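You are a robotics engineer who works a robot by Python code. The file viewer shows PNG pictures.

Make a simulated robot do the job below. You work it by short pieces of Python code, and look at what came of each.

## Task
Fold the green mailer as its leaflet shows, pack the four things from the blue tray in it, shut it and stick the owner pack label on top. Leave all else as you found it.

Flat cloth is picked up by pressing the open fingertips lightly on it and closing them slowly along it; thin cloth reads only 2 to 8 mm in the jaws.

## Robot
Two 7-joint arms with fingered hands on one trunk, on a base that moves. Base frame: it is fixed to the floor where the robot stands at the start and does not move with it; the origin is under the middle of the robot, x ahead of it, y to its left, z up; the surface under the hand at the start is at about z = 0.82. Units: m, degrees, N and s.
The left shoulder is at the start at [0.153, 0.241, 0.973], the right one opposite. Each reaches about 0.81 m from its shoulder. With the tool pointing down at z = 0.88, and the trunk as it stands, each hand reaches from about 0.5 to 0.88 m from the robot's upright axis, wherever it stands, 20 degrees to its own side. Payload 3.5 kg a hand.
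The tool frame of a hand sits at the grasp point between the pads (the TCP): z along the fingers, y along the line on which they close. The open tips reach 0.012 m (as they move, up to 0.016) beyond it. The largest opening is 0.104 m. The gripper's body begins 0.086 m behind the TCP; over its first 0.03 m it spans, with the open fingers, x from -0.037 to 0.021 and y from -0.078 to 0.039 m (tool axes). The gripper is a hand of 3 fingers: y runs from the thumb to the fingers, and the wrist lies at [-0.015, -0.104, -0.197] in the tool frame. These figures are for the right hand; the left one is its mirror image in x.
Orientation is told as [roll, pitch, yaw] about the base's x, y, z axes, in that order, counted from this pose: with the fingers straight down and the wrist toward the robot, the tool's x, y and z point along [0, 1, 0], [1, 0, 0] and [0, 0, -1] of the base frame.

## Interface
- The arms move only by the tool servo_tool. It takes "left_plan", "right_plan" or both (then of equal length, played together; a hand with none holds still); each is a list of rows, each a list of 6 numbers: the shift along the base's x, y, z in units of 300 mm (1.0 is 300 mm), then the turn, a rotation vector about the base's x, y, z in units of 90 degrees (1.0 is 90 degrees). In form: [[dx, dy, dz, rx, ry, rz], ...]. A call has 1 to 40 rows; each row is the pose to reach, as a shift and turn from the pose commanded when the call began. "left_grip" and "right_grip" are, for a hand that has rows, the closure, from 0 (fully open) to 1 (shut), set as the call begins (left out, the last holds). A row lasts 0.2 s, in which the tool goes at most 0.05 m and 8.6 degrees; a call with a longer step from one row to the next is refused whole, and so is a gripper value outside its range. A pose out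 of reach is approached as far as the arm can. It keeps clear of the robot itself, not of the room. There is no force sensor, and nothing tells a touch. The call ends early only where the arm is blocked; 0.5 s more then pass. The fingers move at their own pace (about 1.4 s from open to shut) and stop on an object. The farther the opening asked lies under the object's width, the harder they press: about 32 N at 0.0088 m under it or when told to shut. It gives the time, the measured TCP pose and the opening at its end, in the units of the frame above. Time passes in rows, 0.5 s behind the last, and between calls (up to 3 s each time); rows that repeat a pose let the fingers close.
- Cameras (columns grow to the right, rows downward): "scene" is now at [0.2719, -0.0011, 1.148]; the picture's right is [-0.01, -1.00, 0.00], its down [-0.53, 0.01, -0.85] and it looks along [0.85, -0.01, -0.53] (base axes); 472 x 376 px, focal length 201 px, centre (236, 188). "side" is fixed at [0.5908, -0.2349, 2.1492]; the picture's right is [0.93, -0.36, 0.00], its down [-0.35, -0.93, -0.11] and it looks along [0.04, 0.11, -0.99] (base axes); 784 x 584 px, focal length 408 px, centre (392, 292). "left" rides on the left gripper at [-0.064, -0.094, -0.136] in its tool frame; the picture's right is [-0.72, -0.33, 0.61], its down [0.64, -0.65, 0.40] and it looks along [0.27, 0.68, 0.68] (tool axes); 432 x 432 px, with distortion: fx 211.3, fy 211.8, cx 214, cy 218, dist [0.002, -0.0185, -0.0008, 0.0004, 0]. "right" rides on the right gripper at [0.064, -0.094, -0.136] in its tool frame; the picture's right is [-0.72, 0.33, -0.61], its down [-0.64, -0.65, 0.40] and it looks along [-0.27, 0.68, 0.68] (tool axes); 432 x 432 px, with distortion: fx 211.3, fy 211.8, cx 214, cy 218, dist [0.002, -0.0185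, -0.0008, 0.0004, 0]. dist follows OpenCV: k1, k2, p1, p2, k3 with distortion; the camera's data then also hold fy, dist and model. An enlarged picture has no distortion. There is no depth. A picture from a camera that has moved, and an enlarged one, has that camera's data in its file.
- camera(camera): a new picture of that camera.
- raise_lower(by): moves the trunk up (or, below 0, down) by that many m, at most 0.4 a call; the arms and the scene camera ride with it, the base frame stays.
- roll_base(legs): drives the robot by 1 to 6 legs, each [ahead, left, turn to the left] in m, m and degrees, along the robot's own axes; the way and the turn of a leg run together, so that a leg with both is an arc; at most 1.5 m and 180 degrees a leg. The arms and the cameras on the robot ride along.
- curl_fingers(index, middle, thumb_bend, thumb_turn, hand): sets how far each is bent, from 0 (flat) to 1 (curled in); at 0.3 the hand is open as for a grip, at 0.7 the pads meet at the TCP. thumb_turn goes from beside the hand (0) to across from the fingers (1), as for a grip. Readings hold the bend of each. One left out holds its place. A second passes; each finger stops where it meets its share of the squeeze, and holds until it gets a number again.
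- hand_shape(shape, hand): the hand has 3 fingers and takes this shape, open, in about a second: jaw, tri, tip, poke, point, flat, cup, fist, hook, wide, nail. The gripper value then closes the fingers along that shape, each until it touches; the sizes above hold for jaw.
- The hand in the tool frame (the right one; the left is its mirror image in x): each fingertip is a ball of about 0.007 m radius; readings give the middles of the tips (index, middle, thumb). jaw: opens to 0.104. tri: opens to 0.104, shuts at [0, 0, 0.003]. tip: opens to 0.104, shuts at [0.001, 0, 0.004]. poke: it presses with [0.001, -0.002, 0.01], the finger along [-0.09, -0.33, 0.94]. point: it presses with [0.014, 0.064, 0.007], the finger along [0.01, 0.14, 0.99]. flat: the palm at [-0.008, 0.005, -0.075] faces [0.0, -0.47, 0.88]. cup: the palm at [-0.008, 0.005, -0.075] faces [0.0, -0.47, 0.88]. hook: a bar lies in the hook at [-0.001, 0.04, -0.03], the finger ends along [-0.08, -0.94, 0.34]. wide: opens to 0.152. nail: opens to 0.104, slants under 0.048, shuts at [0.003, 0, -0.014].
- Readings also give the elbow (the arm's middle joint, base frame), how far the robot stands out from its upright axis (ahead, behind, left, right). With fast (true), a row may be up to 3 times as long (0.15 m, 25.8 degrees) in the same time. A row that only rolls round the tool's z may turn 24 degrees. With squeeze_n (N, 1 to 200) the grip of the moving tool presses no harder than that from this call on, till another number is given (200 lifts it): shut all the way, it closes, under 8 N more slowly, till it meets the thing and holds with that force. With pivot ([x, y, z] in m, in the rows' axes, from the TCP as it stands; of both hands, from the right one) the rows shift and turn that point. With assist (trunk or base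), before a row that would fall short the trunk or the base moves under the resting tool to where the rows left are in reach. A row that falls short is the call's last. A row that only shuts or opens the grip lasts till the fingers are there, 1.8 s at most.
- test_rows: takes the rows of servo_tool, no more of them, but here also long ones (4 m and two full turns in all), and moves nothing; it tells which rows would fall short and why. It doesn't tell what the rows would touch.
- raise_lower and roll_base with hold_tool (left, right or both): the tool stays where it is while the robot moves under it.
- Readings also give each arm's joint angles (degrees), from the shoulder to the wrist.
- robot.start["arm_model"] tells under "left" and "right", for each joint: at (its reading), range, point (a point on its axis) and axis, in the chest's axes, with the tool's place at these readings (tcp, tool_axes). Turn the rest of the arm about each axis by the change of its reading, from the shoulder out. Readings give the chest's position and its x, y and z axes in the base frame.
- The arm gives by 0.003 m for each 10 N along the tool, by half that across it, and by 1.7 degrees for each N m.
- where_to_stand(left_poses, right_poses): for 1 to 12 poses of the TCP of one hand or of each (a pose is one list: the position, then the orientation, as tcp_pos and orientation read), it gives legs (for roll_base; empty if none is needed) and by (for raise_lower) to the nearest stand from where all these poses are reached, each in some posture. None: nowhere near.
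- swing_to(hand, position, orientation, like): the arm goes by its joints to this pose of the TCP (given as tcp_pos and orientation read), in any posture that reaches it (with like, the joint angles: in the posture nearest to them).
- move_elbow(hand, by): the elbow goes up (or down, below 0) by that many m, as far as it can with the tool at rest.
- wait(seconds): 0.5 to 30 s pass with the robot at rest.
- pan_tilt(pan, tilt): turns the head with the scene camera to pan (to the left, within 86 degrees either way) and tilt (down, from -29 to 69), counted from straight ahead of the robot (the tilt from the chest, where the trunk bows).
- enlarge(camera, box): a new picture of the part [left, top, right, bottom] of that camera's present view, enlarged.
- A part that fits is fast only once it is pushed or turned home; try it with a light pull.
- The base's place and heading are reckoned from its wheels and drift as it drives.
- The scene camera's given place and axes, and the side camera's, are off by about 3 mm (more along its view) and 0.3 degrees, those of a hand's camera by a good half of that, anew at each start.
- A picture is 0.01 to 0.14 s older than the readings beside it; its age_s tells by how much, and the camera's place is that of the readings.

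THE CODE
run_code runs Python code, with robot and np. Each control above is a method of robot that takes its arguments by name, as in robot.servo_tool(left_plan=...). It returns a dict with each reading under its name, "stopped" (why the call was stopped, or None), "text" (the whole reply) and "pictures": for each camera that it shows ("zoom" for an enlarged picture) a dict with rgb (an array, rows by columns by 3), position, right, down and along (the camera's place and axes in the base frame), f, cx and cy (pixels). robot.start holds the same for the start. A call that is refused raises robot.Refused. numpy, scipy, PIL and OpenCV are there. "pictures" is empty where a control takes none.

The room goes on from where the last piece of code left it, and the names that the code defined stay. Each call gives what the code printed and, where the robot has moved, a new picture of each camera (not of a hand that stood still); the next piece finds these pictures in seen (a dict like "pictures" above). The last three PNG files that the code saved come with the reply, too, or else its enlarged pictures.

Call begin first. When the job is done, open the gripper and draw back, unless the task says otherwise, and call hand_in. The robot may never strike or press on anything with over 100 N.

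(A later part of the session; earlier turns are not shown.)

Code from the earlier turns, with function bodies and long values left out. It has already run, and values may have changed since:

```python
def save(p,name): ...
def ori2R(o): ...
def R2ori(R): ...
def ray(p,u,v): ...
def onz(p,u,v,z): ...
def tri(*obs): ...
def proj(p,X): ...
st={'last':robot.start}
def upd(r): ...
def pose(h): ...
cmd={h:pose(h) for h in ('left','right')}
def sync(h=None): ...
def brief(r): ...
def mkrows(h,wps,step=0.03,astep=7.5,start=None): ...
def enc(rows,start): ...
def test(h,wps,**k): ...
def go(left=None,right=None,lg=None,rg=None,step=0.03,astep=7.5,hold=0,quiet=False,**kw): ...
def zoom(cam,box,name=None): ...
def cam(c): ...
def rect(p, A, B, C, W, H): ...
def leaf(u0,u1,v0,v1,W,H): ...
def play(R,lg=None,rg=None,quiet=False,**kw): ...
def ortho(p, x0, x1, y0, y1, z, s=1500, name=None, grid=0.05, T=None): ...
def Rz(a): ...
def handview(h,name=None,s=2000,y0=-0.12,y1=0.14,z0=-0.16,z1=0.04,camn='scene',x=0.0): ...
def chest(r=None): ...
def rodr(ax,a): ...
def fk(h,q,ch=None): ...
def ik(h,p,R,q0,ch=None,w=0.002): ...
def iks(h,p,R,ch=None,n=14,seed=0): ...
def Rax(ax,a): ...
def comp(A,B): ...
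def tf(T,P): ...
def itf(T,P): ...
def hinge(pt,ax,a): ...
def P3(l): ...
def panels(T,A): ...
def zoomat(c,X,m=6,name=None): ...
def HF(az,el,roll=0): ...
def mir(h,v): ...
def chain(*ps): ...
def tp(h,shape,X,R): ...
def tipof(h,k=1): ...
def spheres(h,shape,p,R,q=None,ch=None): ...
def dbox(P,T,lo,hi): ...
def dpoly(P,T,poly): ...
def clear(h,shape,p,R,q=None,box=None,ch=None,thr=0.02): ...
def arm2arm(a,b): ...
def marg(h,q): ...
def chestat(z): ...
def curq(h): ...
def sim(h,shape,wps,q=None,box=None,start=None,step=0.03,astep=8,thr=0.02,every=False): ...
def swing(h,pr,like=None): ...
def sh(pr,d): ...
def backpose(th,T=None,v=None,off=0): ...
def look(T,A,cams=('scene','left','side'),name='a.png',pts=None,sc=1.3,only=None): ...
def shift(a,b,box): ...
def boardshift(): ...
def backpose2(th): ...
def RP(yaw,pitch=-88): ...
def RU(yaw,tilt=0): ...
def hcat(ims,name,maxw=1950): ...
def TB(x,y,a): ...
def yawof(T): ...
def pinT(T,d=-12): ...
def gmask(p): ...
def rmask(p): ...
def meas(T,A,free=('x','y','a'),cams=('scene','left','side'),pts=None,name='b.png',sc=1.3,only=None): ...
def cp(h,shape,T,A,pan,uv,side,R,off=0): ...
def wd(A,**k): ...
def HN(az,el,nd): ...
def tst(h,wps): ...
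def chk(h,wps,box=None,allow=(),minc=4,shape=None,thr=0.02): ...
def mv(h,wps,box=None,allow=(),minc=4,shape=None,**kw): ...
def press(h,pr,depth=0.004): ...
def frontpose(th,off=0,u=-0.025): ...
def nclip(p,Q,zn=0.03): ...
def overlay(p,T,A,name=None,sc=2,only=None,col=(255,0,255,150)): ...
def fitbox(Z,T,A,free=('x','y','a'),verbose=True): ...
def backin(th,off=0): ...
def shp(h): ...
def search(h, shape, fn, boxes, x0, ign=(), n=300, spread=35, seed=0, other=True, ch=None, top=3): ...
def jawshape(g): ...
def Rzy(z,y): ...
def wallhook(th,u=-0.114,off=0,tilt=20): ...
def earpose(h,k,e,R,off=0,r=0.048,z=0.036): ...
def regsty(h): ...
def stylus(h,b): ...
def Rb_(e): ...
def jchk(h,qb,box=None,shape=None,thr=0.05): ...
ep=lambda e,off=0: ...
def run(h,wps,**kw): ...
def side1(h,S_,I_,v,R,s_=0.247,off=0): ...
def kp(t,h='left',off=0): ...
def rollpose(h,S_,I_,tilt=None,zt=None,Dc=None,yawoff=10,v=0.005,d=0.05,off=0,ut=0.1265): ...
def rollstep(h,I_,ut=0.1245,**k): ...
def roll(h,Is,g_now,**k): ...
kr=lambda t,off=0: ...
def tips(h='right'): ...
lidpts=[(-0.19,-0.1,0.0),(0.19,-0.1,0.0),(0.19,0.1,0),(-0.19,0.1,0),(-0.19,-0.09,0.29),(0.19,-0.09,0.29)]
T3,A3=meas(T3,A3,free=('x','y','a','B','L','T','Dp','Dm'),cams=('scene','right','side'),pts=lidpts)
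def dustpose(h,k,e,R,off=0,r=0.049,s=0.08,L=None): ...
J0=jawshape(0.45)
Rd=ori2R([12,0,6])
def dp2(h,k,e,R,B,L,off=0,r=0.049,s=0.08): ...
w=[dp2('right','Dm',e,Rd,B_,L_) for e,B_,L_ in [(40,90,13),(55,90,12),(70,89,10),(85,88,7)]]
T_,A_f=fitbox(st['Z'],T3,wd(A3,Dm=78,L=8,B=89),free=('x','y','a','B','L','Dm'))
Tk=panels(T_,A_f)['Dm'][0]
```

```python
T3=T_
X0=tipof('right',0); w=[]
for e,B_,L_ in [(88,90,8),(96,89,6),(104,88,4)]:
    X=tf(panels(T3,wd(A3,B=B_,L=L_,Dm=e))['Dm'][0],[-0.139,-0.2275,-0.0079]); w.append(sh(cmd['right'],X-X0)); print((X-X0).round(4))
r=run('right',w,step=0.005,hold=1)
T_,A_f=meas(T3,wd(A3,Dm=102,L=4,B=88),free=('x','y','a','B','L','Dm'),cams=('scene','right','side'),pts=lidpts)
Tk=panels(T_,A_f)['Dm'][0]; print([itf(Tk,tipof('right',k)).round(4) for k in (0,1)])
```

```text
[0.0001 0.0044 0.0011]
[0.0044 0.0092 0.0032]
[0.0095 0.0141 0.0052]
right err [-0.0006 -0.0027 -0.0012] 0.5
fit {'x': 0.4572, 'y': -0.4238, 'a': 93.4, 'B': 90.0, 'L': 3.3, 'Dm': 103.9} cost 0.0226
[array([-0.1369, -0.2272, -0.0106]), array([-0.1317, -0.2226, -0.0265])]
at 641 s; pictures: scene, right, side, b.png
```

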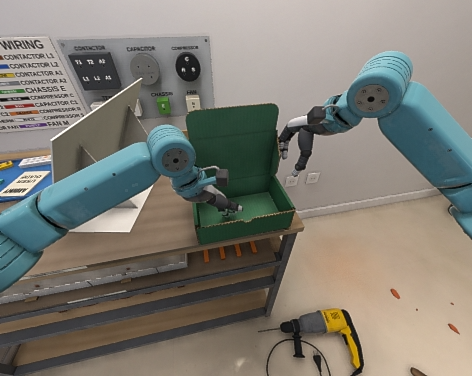

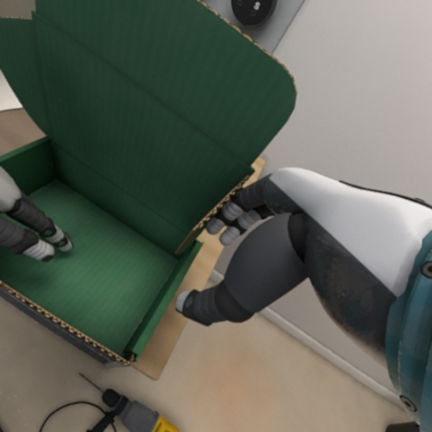

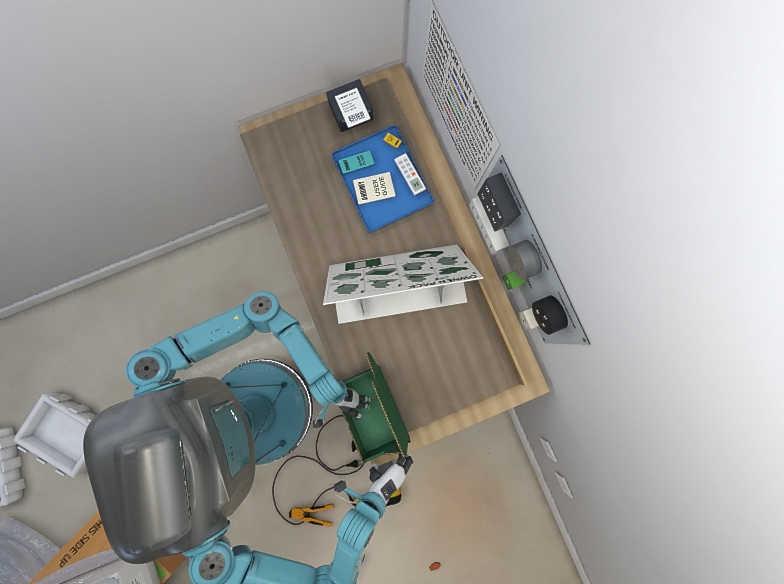

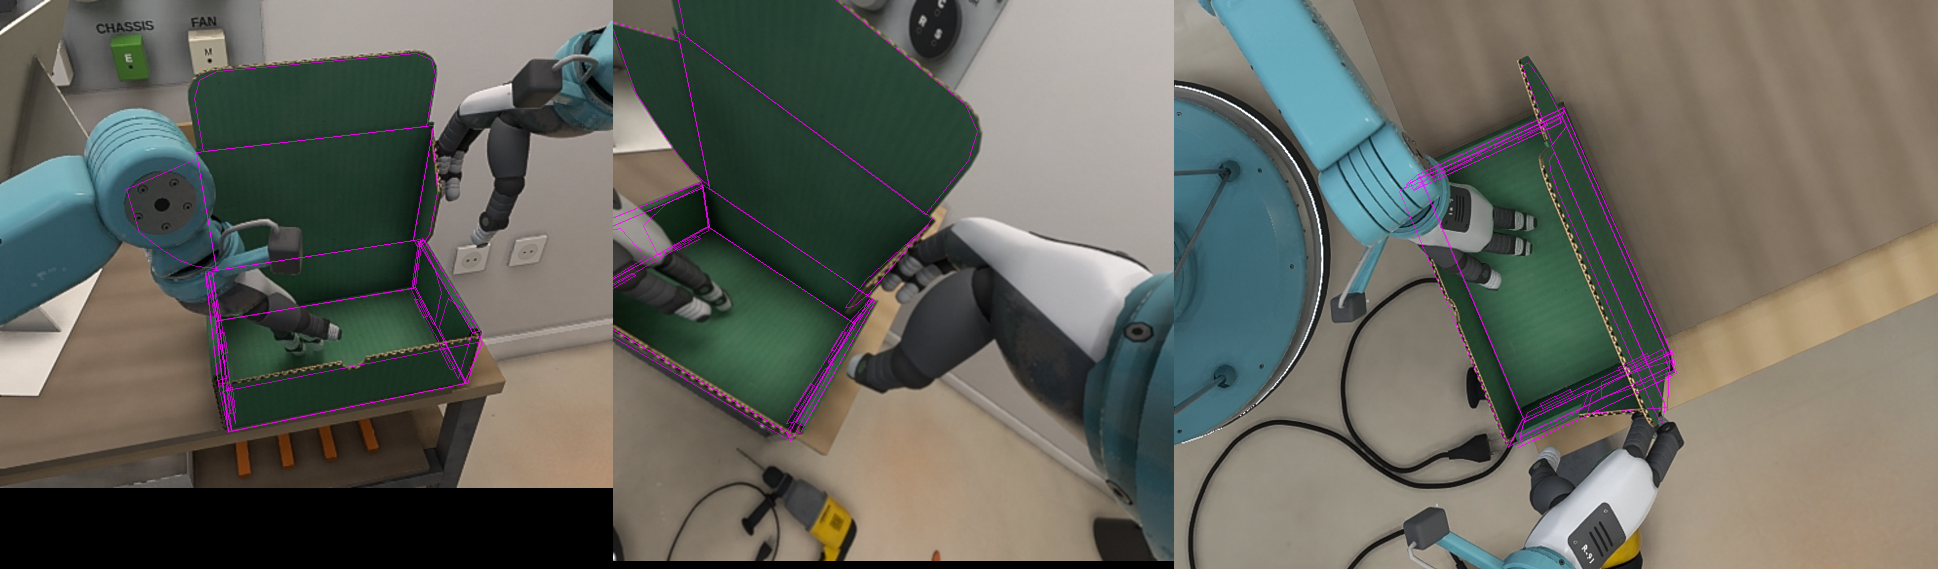

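```python
T3=T_
r=run('right',[sh(cmd['right'],[0.004,-0.02,0]),sh(cmd['right'],[0.004,-0.075,0])],step=0.012,hold=1)
T3,A3=meas(T3,wd(A3,Dm=68,L=2,B=88),free=('x','y','a','B','L','Dm'),cams=('scene','right','side'),pts=lidpts)
```

```text
fit {'x': 0.4582, 'y': -0.4243, 'a': 93.7, 'B': 89.9, 'L': 3.2, 'Dm': 68.4} cost 0.0224
at 643 s; pictures: scene, right, side, b.png
```

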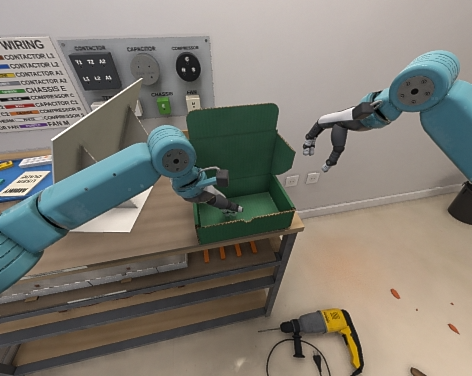

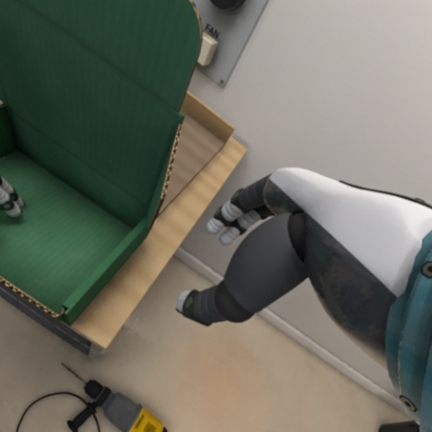

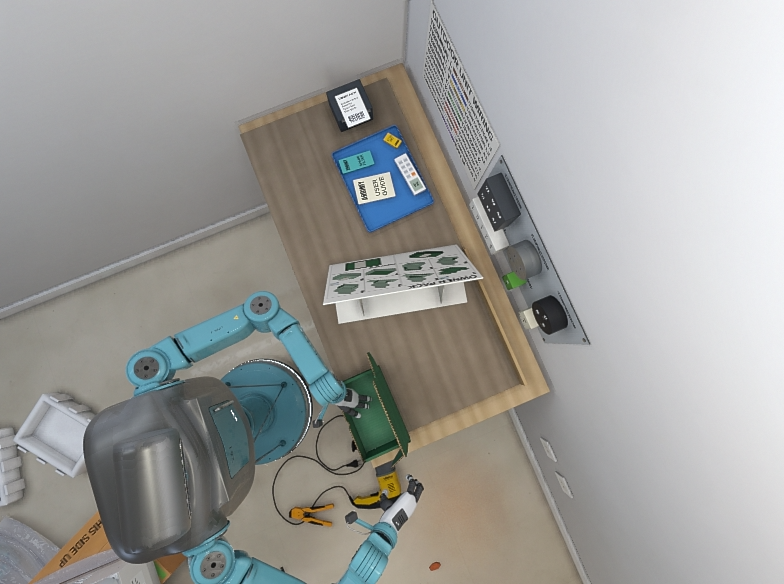

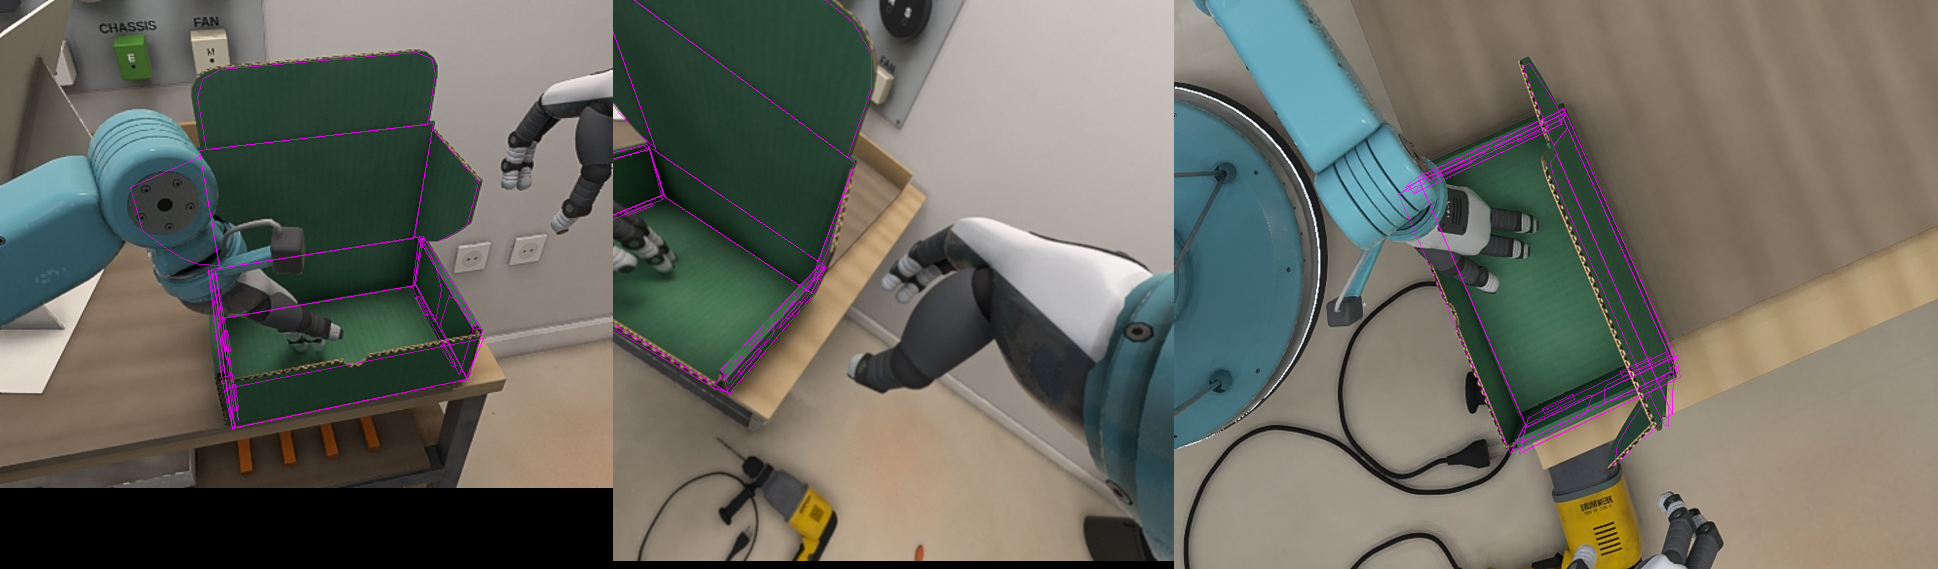

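```python
def wallpinch(T,sg=-1,v=0.03,z=0.045,tilt=0.3):
    u_=T[1][:,0]; v_=T[1][:,1]
    R=Rzy(-v_*tilt+np.array([0,0,-1.]),-sg*u_)
    return (tf(T,[sg*0.1145,v,z]),R)
pp=wallpinch(T3)
up=(pp[0]-0.075*pp[1][:,2],pp[1])
w=[sh(cmd['right'],[-0.06,0,0.0]),(np.array([0.39,-0.58,0.97]),ori2R([0,-5,60])),up]
J6=jawshape(0.6)
r=mv('right',w,box=(T3,A3),shape=J6,rg=0.6)
r=mv('right',[pp],box=(T3,A3),shape=J6,step=0.02)
brief(r)
T_,A_f=meas(T3,A3,free=(),cams=('scene','right','side'),pts=lidpts)
```

```text
right clear {} arms 96 reach True
right clear {'Rm': 15, 'Im': 15, 'EFm': 18, 'Sm': 17} arms 67 reach True
t=647.6 stopped=None
 left [ 0.3634 -0.3551  0.877 ] [-15.4  28.5 -28.3] w=0.0001 q=[ 85.5  14.3 -69.9  92.7  75.5 -90.6  53.4]
 right [ 0.4358 -0.5399  0.8775] [-16.8  -0.2  93.8] w=0.0425 q=[ 60.6  47.7 -37.1 102.6  88.6 -78.9 -59.7]
at 648 s; pictures: scene, right, side, b.png
```

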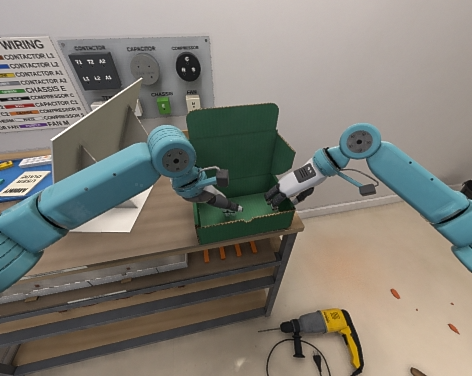

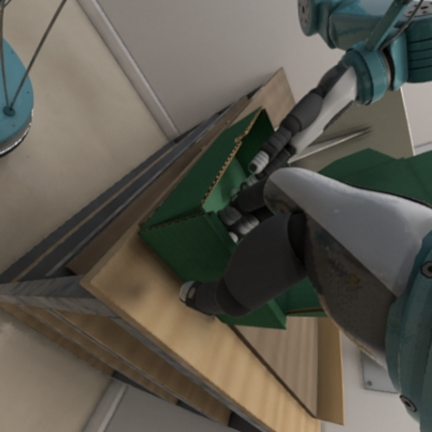

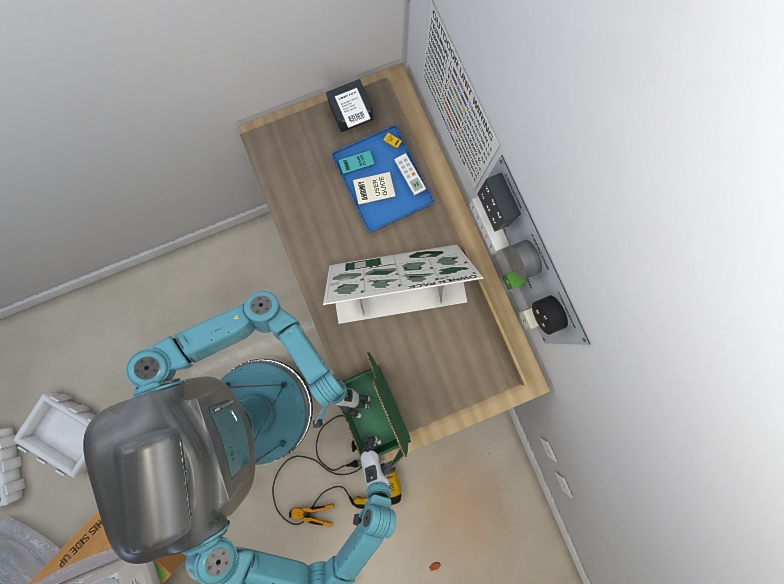

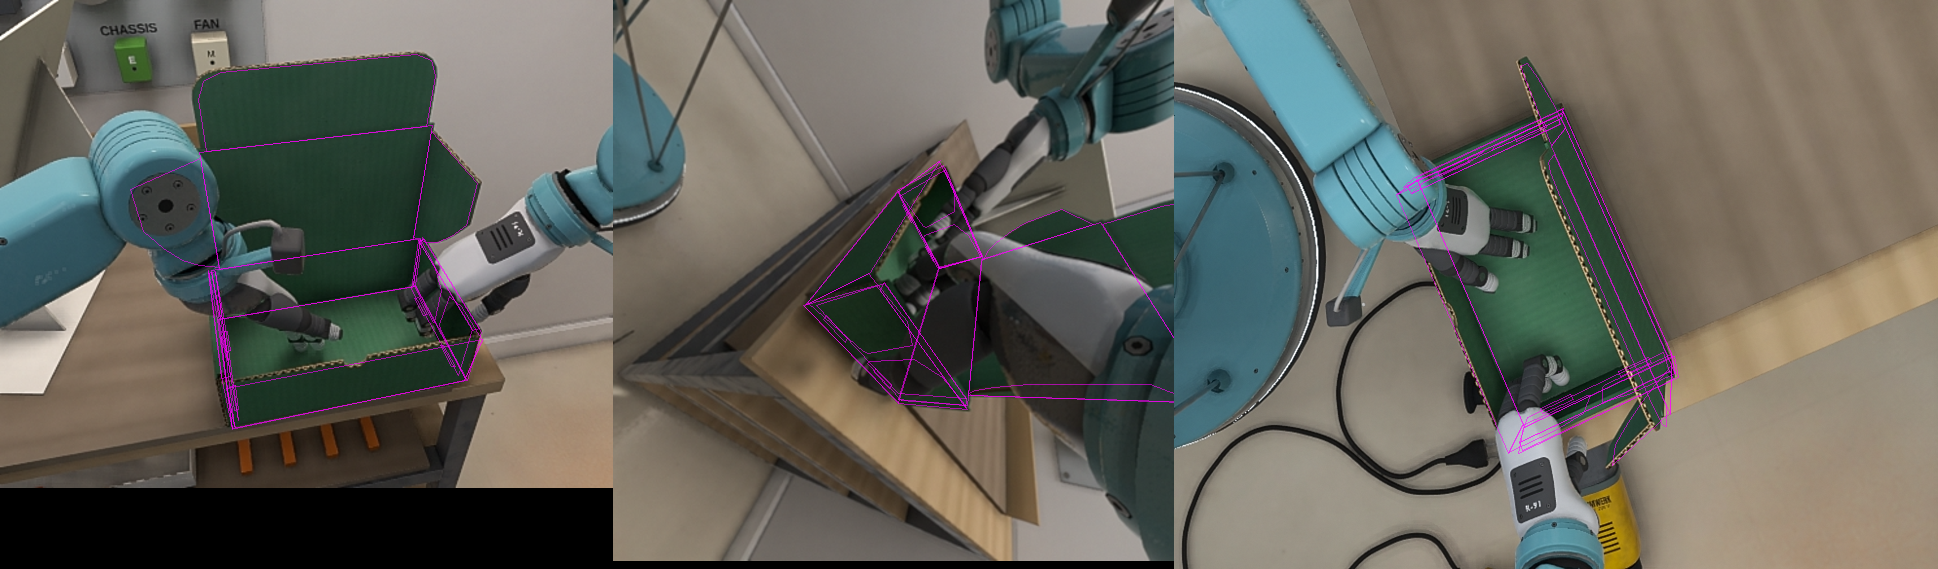

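```python
hold_left=(cmd['left'][0].copy(),cmd['left'][1].copy()); Thold=T3
w=[sh(cmd['left'],[0,0,0.02]),sh(cmd['left'],[-0.02,0.01,0.10]),sh(cmd['left'],[-0.10,0.06,0.15])]
r=mv('left',w,box=(T3,A3),allow=('base','board'),step=0.02)
r=go(right=[cmd['right']],rg=1.0,hold=5,squeeze_n=18,quiet=True); print(r['right_grip_width'])
Tn=TB(0.493,-0.406,92.0)
def carry(pr,Ta,Tb): 
    return (tf(Tb,itf(Ta,pr[0])),Tb[1]@Ta[1].T@pr[1])
pn=carry(cmd['right'],T3,Tn)
r=run('right',[sh(cmd['right'],[0,0,0.002]),sh(pn,[0,0,0.002]),pn],step=0.008,hold=1)
r=go(right=[cmd['right']],rg=0.6,hold=4,quiet=True)
T3,A3=meas(Tn,A3,free=('x','y','a','B','L','Dm'),cams=('scene','right','side'),pts=lidpts)
print(boardshift())
```

```text
left clear {'table': 17, 'board': 3, 'base': 1} arms 48 reach True
0.0067
fit {'x': 0.4814, 'y': -0.4033, 'a': 97.4, 'B': 92.0, 'L': 0.5, 'Dm': 67.0} cost 0.0217
[-0.0037  0.0073]
at 657 s; pictures: scene, right, left, side, b.png
```

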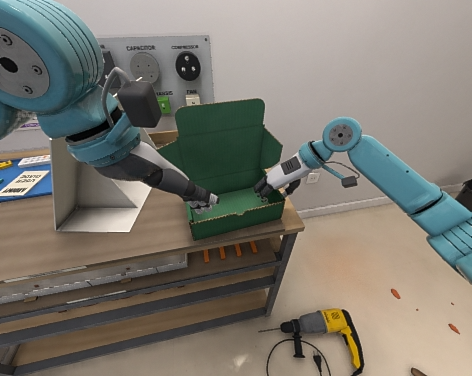

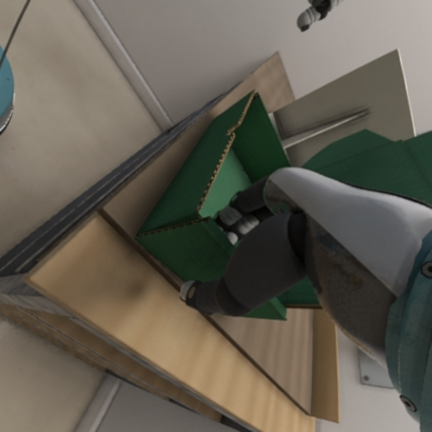

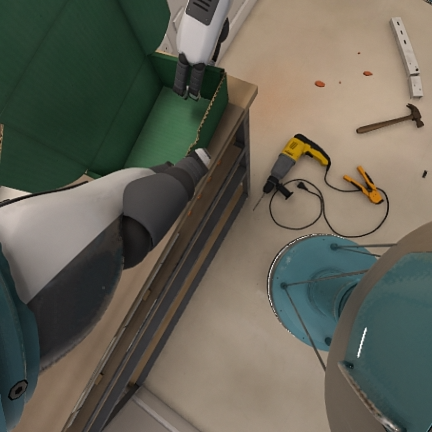

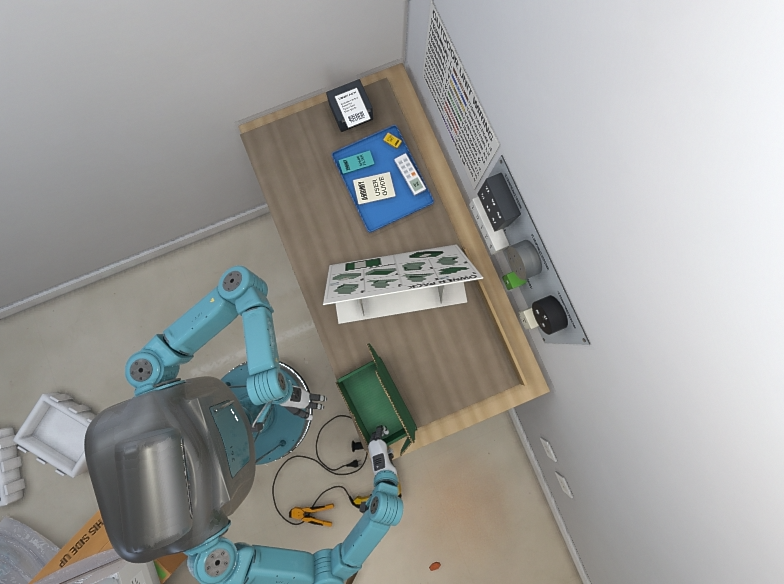

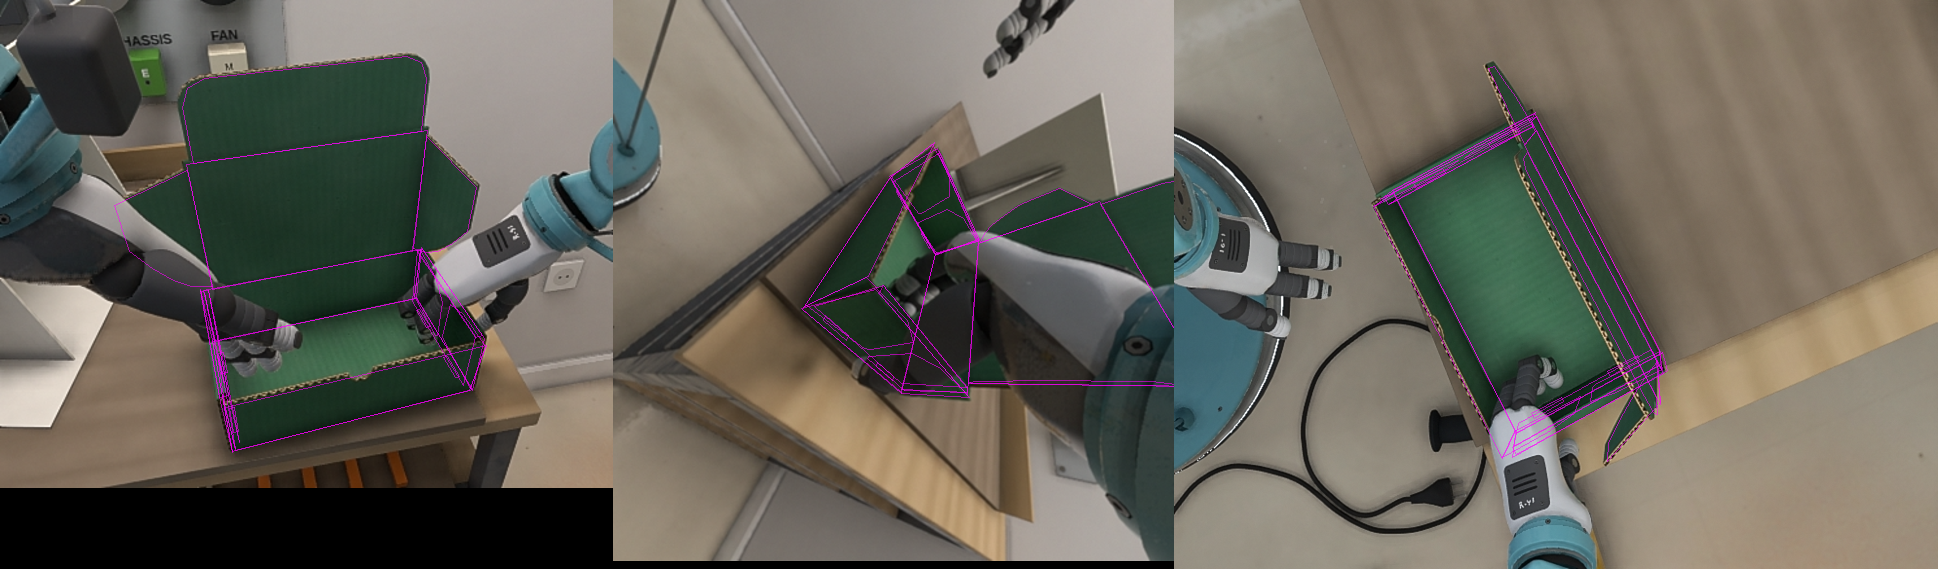

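```python
A3.update(B=90,L=2.5)
pr=cmd['right']
r=mv('right',[(pr[0]-0.08*pr[1][:,2],pr[1]),(np.array([0.36,-0.56,1.02]),ori2R([5,10,50]))],box=(T3,A3),shape=J6)
r=upd(robot.hand_shape(shape='flat',hand='right')); sync('right')
# mirrored holder pose
Mx=np.diag([-1.,1,1]); Rl=Thold[1].T@hold_left[1]
Rr=T3[1]@(Mx@Rl@Mx)
print(R2ori(Rr))
for u_ in (-0.035,-0.02,0.0):
    hpR=tp('right','flat',tf(T3,[u_,-0.003,0.0085]),Rr); q,e=ik('right',*hpR,curq('right'))
    print(u_,q.round(0),e.round(2),clear('right','flat',*hpR,q,(T3,A3)))
J0=jawshape(0.45)
for o_ in ([-12,0,2],[-12,0,-10],[-6,0,0]):
  Rdl=ori2R(o_); print(o_)
  for e in [0,30,60,85,102]:
    p=dp2('left','Dp',e,Rdl,90,3); q,er=ik('left',*p,curq('left'))
    print(e,p[0].round(3),q.round(0),round(er,2),clear('left',J0,*p,q,(T3,wd(A3,Dp=e)),thr=0.04))
```

```text
right clear {'EFm': 17, 'Sm': 17, 'Rm': 14, 'Im': 14} arms 146 reach True
[15.6341 30.809  39.9   ]
-0.035 [  78.   32.  -53.   91.   79. -102.   20.] 0.0 {'table': 16, 'board': 2, 'base': 0}
-0.02 [  78.   30.  -54.   91.   79. -102.   22.] 0.0 {'table': 16, 'board': 2, 'base': 0}
0.0 [  78.   28.  -55.   91.   78. -102.   24.] 0.0 {'table': 16, 'board': 2, 'base': 0}
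[-12, 0, 2]
0 [ 0.502 -0.242  0.99 ] [101.  33. -73. 101.  61. -83.  72.] 0.0 {'L': 34, 'Dp': -1}
30 [ 0.48  -0.245  0.989] [101.  34. -72. 107.  60. -85.  75.] 0.0 {'L': 36, 'Dp': -1}
60 [ 0.46  -0.258  0.988] [101.  33. -72. 111.  60. -88.  80.] 0.0 {'L': 37, 'Dp': 0}
85 [ 0.449 -0.277  0.987] [101.  30. -73. 112.  59. -89.  83.] 0.0 {'L': 37, 'Dp': 1}
102 [ 0.447 -0.293  0.987] [102.  28. -74. 111.  59. -90.  85.] 0.0 {'L': 30, 'T': 37, 'Dp': 1}
[-12, 0, -10]
0 [ 0.504 -0.235  0.99 ] [ 99.  36. -70.  99.  67. -77.  56.] 0.0 {'L': 34, 'Dp': -1}
30 [ 0.481 -0.237  0.989] [ 99.  37. -69. 105.  66. -79.  60.] 0.0 {'L': 37, 'Dp': -1}
60 [ 0.46  -0.25   0.988] [ 98.  37. -69. 109.  65. -81.  64.] 0.0 {'L': 37, 'Dp': 0}
85 [ 0.45  -0.27   0.987] [ 99.  34. -70. 111.  64. -82.  68.] 0.0 {'L': 32, 'Dp': 1}
102 [ 0.448 -0.286  0.987] [ 99.  32. -71. 110.  63. -83.  70.] 0.0 {'L': 25, 'T': 32, 'Dp': 1}
[-6, 0, 0]
0 [ 0.502 -0.241  0.99 ] [104.  30. -76.  99.  61. -85.  69.] 0.0 {'L': 33, 'Dp': -1}
30 [ 0.48  -0.244  0.989] [103.  32. -75. 105.  61. -88.  72.] 0.0 {'L': 35, 'Dp': -1}
60 [ 0.46  -0.257  0.988] [103.  31. -75. 109.  60. -90.  76.] 0.0 {'L': 35, 'Dp': 0}
85 [ 0.449 -0.276  0.987] [104.  28. -76. 110.  60. -92.  80.] 0.0 {'L': 34, 'T': 40, 'Dp': 1}
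102 [ 0.447 -0.292  0.987] [105.  25. -77. 109.  60. -92.  81.] 0.0 {'L': 28, 'T': 34, 'Dp': 0}
at 661 s; pictures: scene, right, side
```

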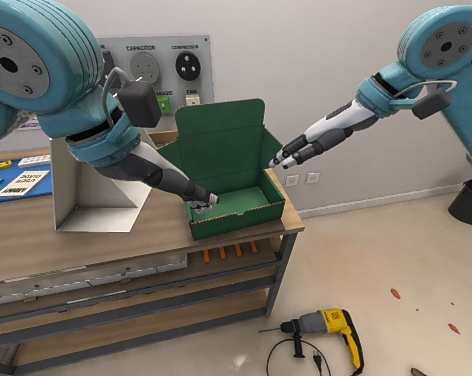

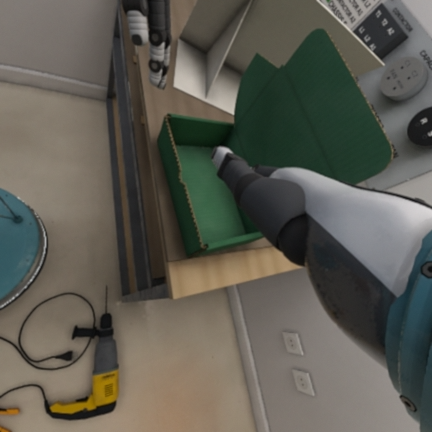

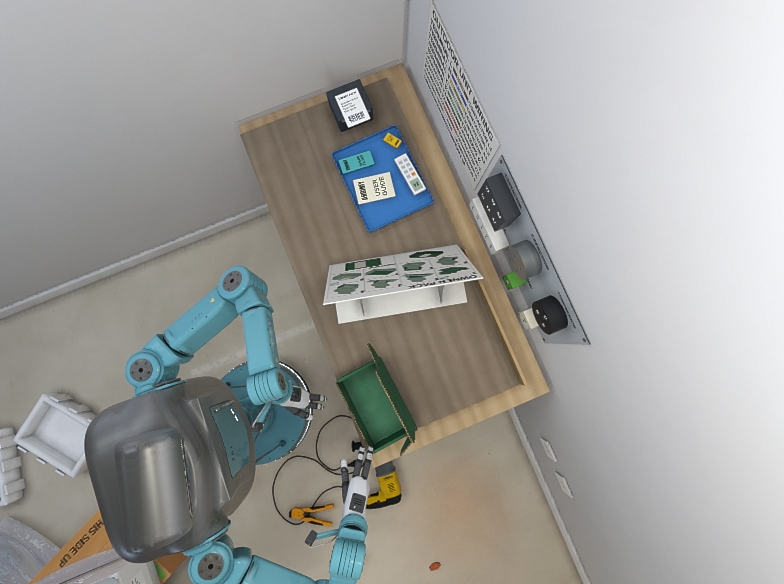

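```python
r=upd(robot.hand_shape(shape='jaw',hand='left')); sync('left')
Rdl=ori2R([-10,0,0])
p0=dp2('left','Dp',0,Rdl,90,2.5,off=0.012)
r=mv('left',[(np.array([0.36,-0.255,1.08]),Rdl),sh(p0,[0,0,0.065])],box=(T3,A3),shape=J0,lg=0.45,minc=10)
hpR=tp('right','flat',tf(T3,[-0.01,-0.003,0.0085]),Rr)
r=mv('right',[sh(hpR,[-0.06,-0.03,0.13]),sh(hpR,[-0.02,-0.01,0.08]),sh(hpR,[0,0,0.015])],box=(T3,A3))
press('right',hpR,0.009)
r=mv('left',[p0],box=(T3,A3),shape=J0,step=0.02)
T3,A3=meas(T3,A3,free=('x','y','a'),cams=('scene','left','side'),pts=lidpts)
```

```text
left clear {} arms 166 reach True
right clear {'board': 17, 'base': 15} arms 150 reach True
right err [ 0.0006 -0.0006  0.0049] 2.1
right pressed: tip [ 0.4853 -0.4118  0.8405] rot err 2.1
left clear {'Dp': 12} arms 148 reach True
fit {'x': 0.4796, 'y': -0.4026, 'a': 97.5} cost 0.0190
at 672 s; pictures: scene, right, left, side, b.png
```

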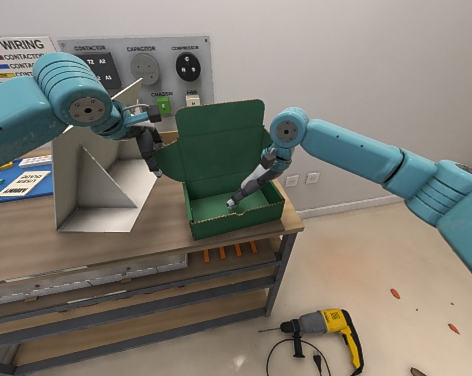

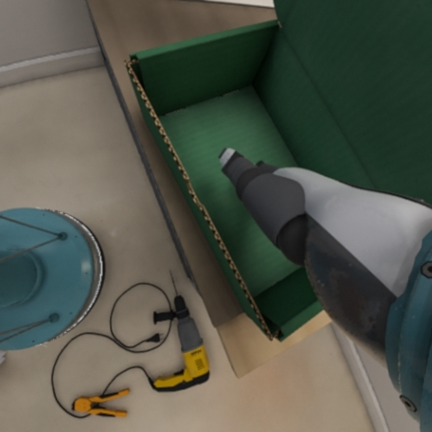

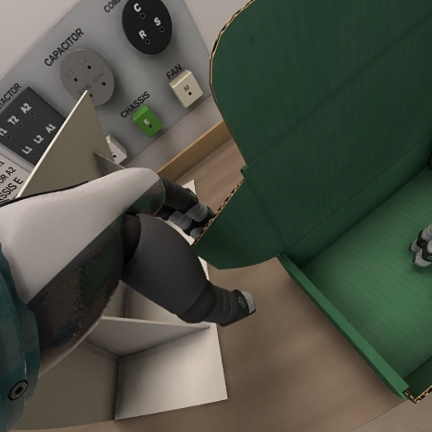

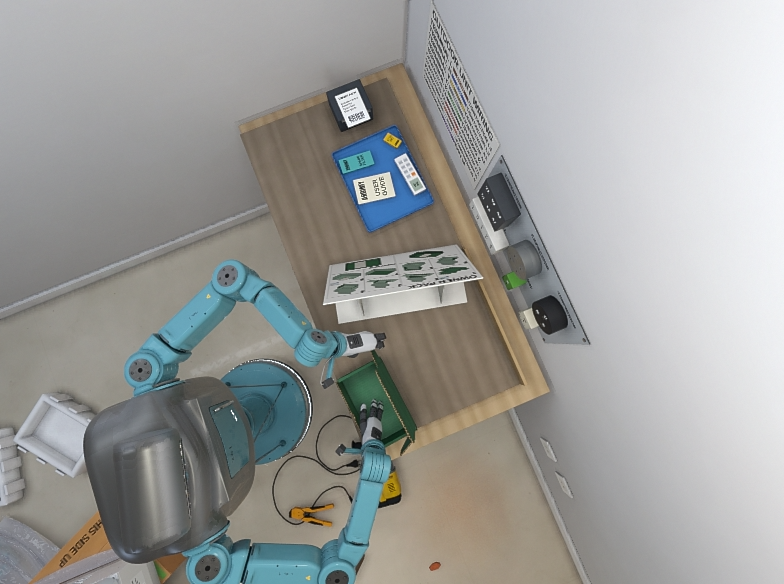

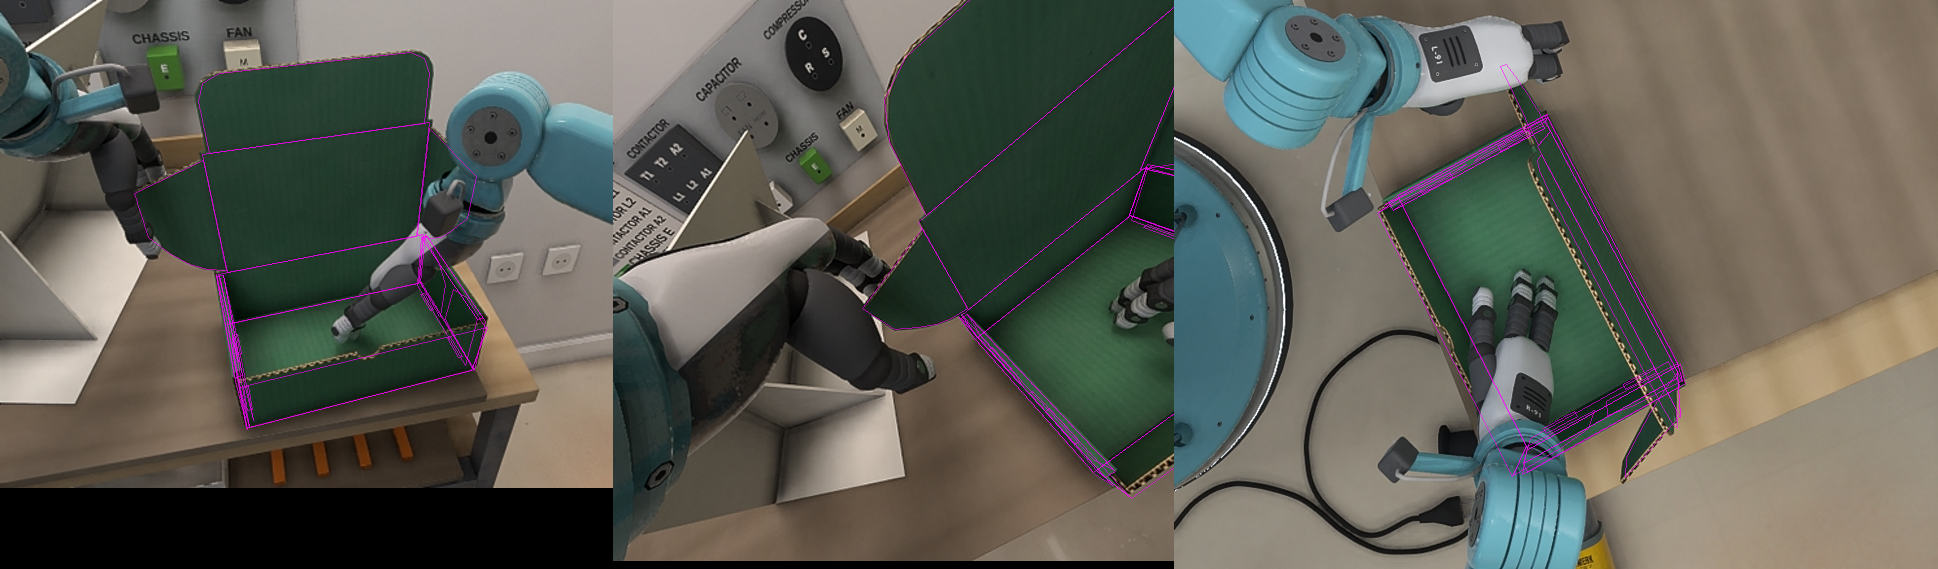

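```python
print(clear('right','flat',*pose('right'),curq('right'),(T3,wd(A3,L=18)),thr=0.04))
w=[dp2('left','Dp',e,Rdl,B_,L_,r=0.051) for e,B_,L_ in [(0,90,2.5),(12,90,7),(25,90,12),(40,90,13),(55,90,11),(70,90,8),(82,90,5)]]
r=run('left',w,step=0.008,hold=1)
T_,A_f=meas(T3,wd(A3,Dp=78,L=8),free=('x','y','a','L','Dp'),cams=('scene','left','side'),pts=lidpts)
Tk=panels(T_,A_f)['Dp'][0]; print([itf(Tk,tipof('left',k)).round(4) for k in (0,1)])
```

```text
{'table': 16, 'board': 2, 'base': 0, 'F': 27, 'L': 39, 'T': 13, 'Dm': 23}
fit {'x': 0.4768, 'y': -0.4031, 'a': 98.4, 'L': 8.0, 'Dp': 76.9} cost 0.0167
[array([ 0.1487, -0.2275, -0.0083]), array([ 0.1487, -0.2239, -0.0248])]
at 676 s; pictures: scene, left, side, b.png
```

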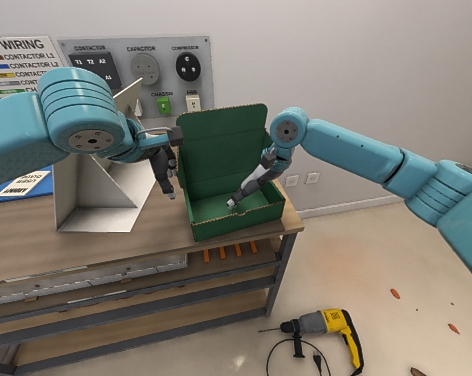

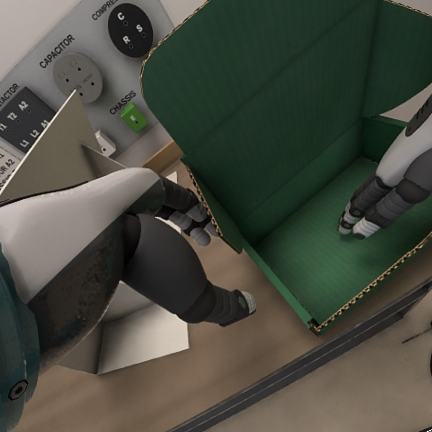

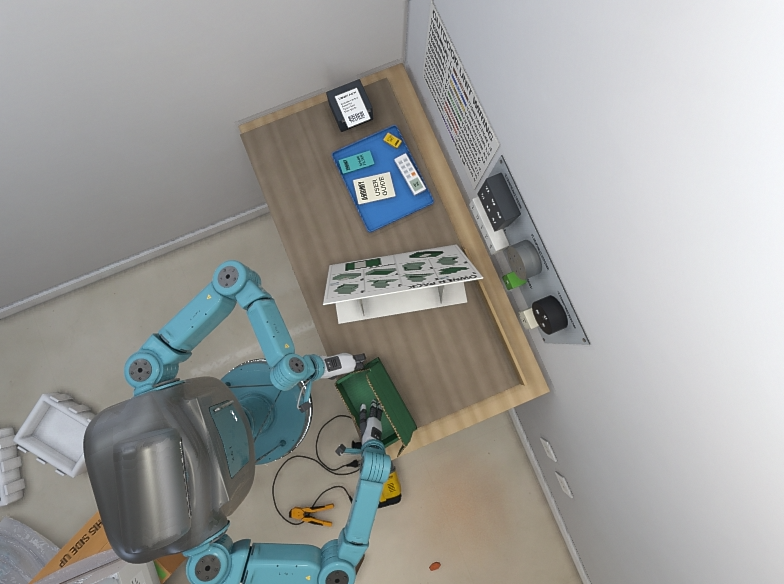

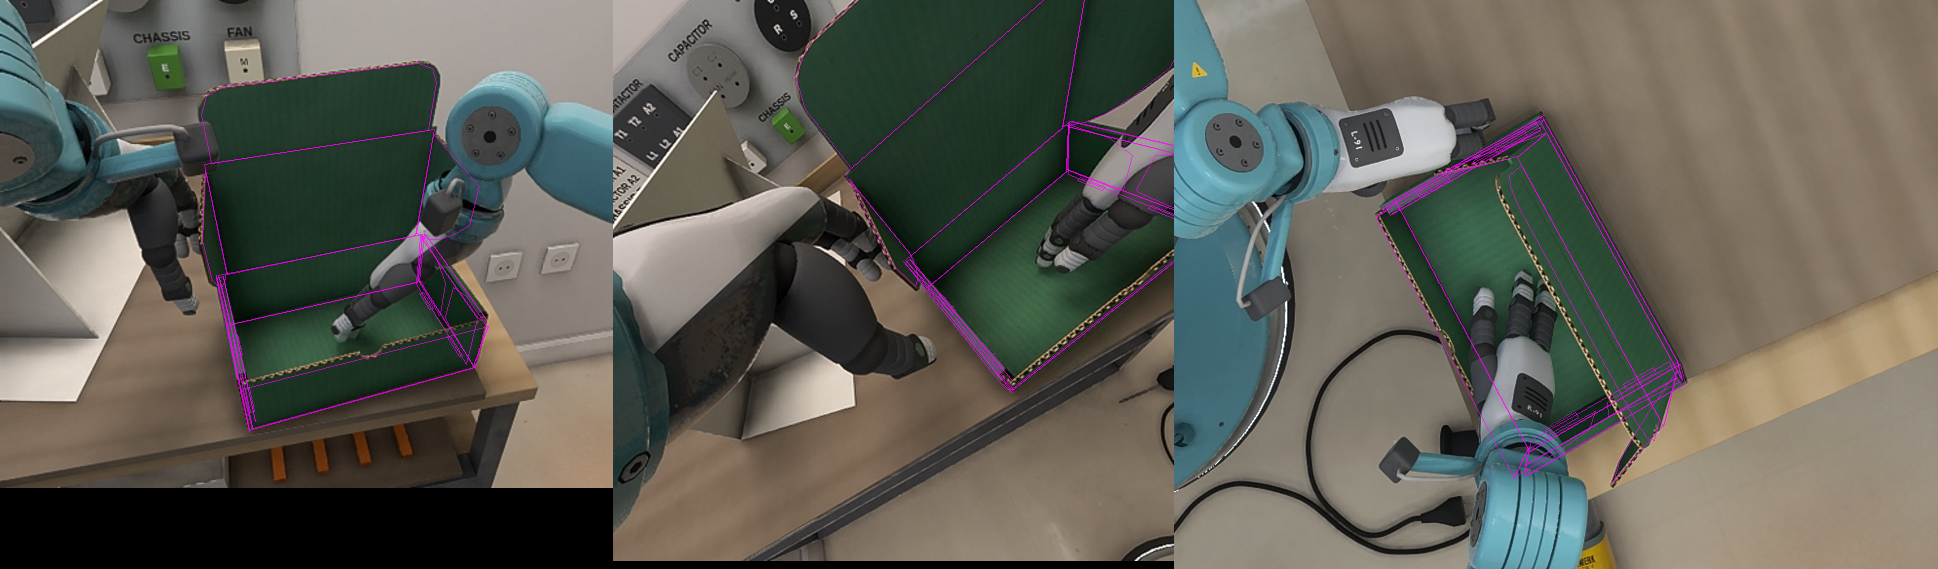

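```python
T3=T_
X0=tipof('left',0); w=[]
for e,B_,L_ in [(86,90,7),(95,90,4),(105,90,1)]:
    X=tf(panels(T3,wd(A3,B=B_,L=L_,Dp=e))['Dp'][0],[0.1487,-0.2275,-0.0083]); w.append(sh(cmd['left'],X-X0)); print((X-X0).round(4))
r=run('left',w,step=0.005,hold=1)
T_,A_f=meas(T3,wd(A3,Dp=102,L=2),free=('x','y','a','L','Dp'),cams=('scene','left','side'),pts=lidpts,name='a.png')
r=run('left',[sh(cmd['left'],[0.0,0.025,0]),sh(cmd['left'],[-0.01,0.06,0])],step=0.012,hold=1)
T3,A3=meas(T_,wd(A3,Dp=68,L=3),free=('x','y','a','L','Dp'),cams=('scene','left','side'),pts=lidpts)
```

```text
[ 0.0001 -0.0065  0.0006]
[ 0.0039 -0.0127  0.0032]
[ 0.0091 -0.0196  0.0056]
fit {'x': 0.4787, 'y': -0.4039, 'a': 96.3, 'L': 2.4, 'Dp': 107.8} cost 0.0199
fit {'x': 0.4783, 'y': -0.4036, 'a': 97.9, 'L': 0.7, 'Dp': 71.5} cost 0.0210
at 679 s; pictures: scene, left, side, a.png, b.png
```

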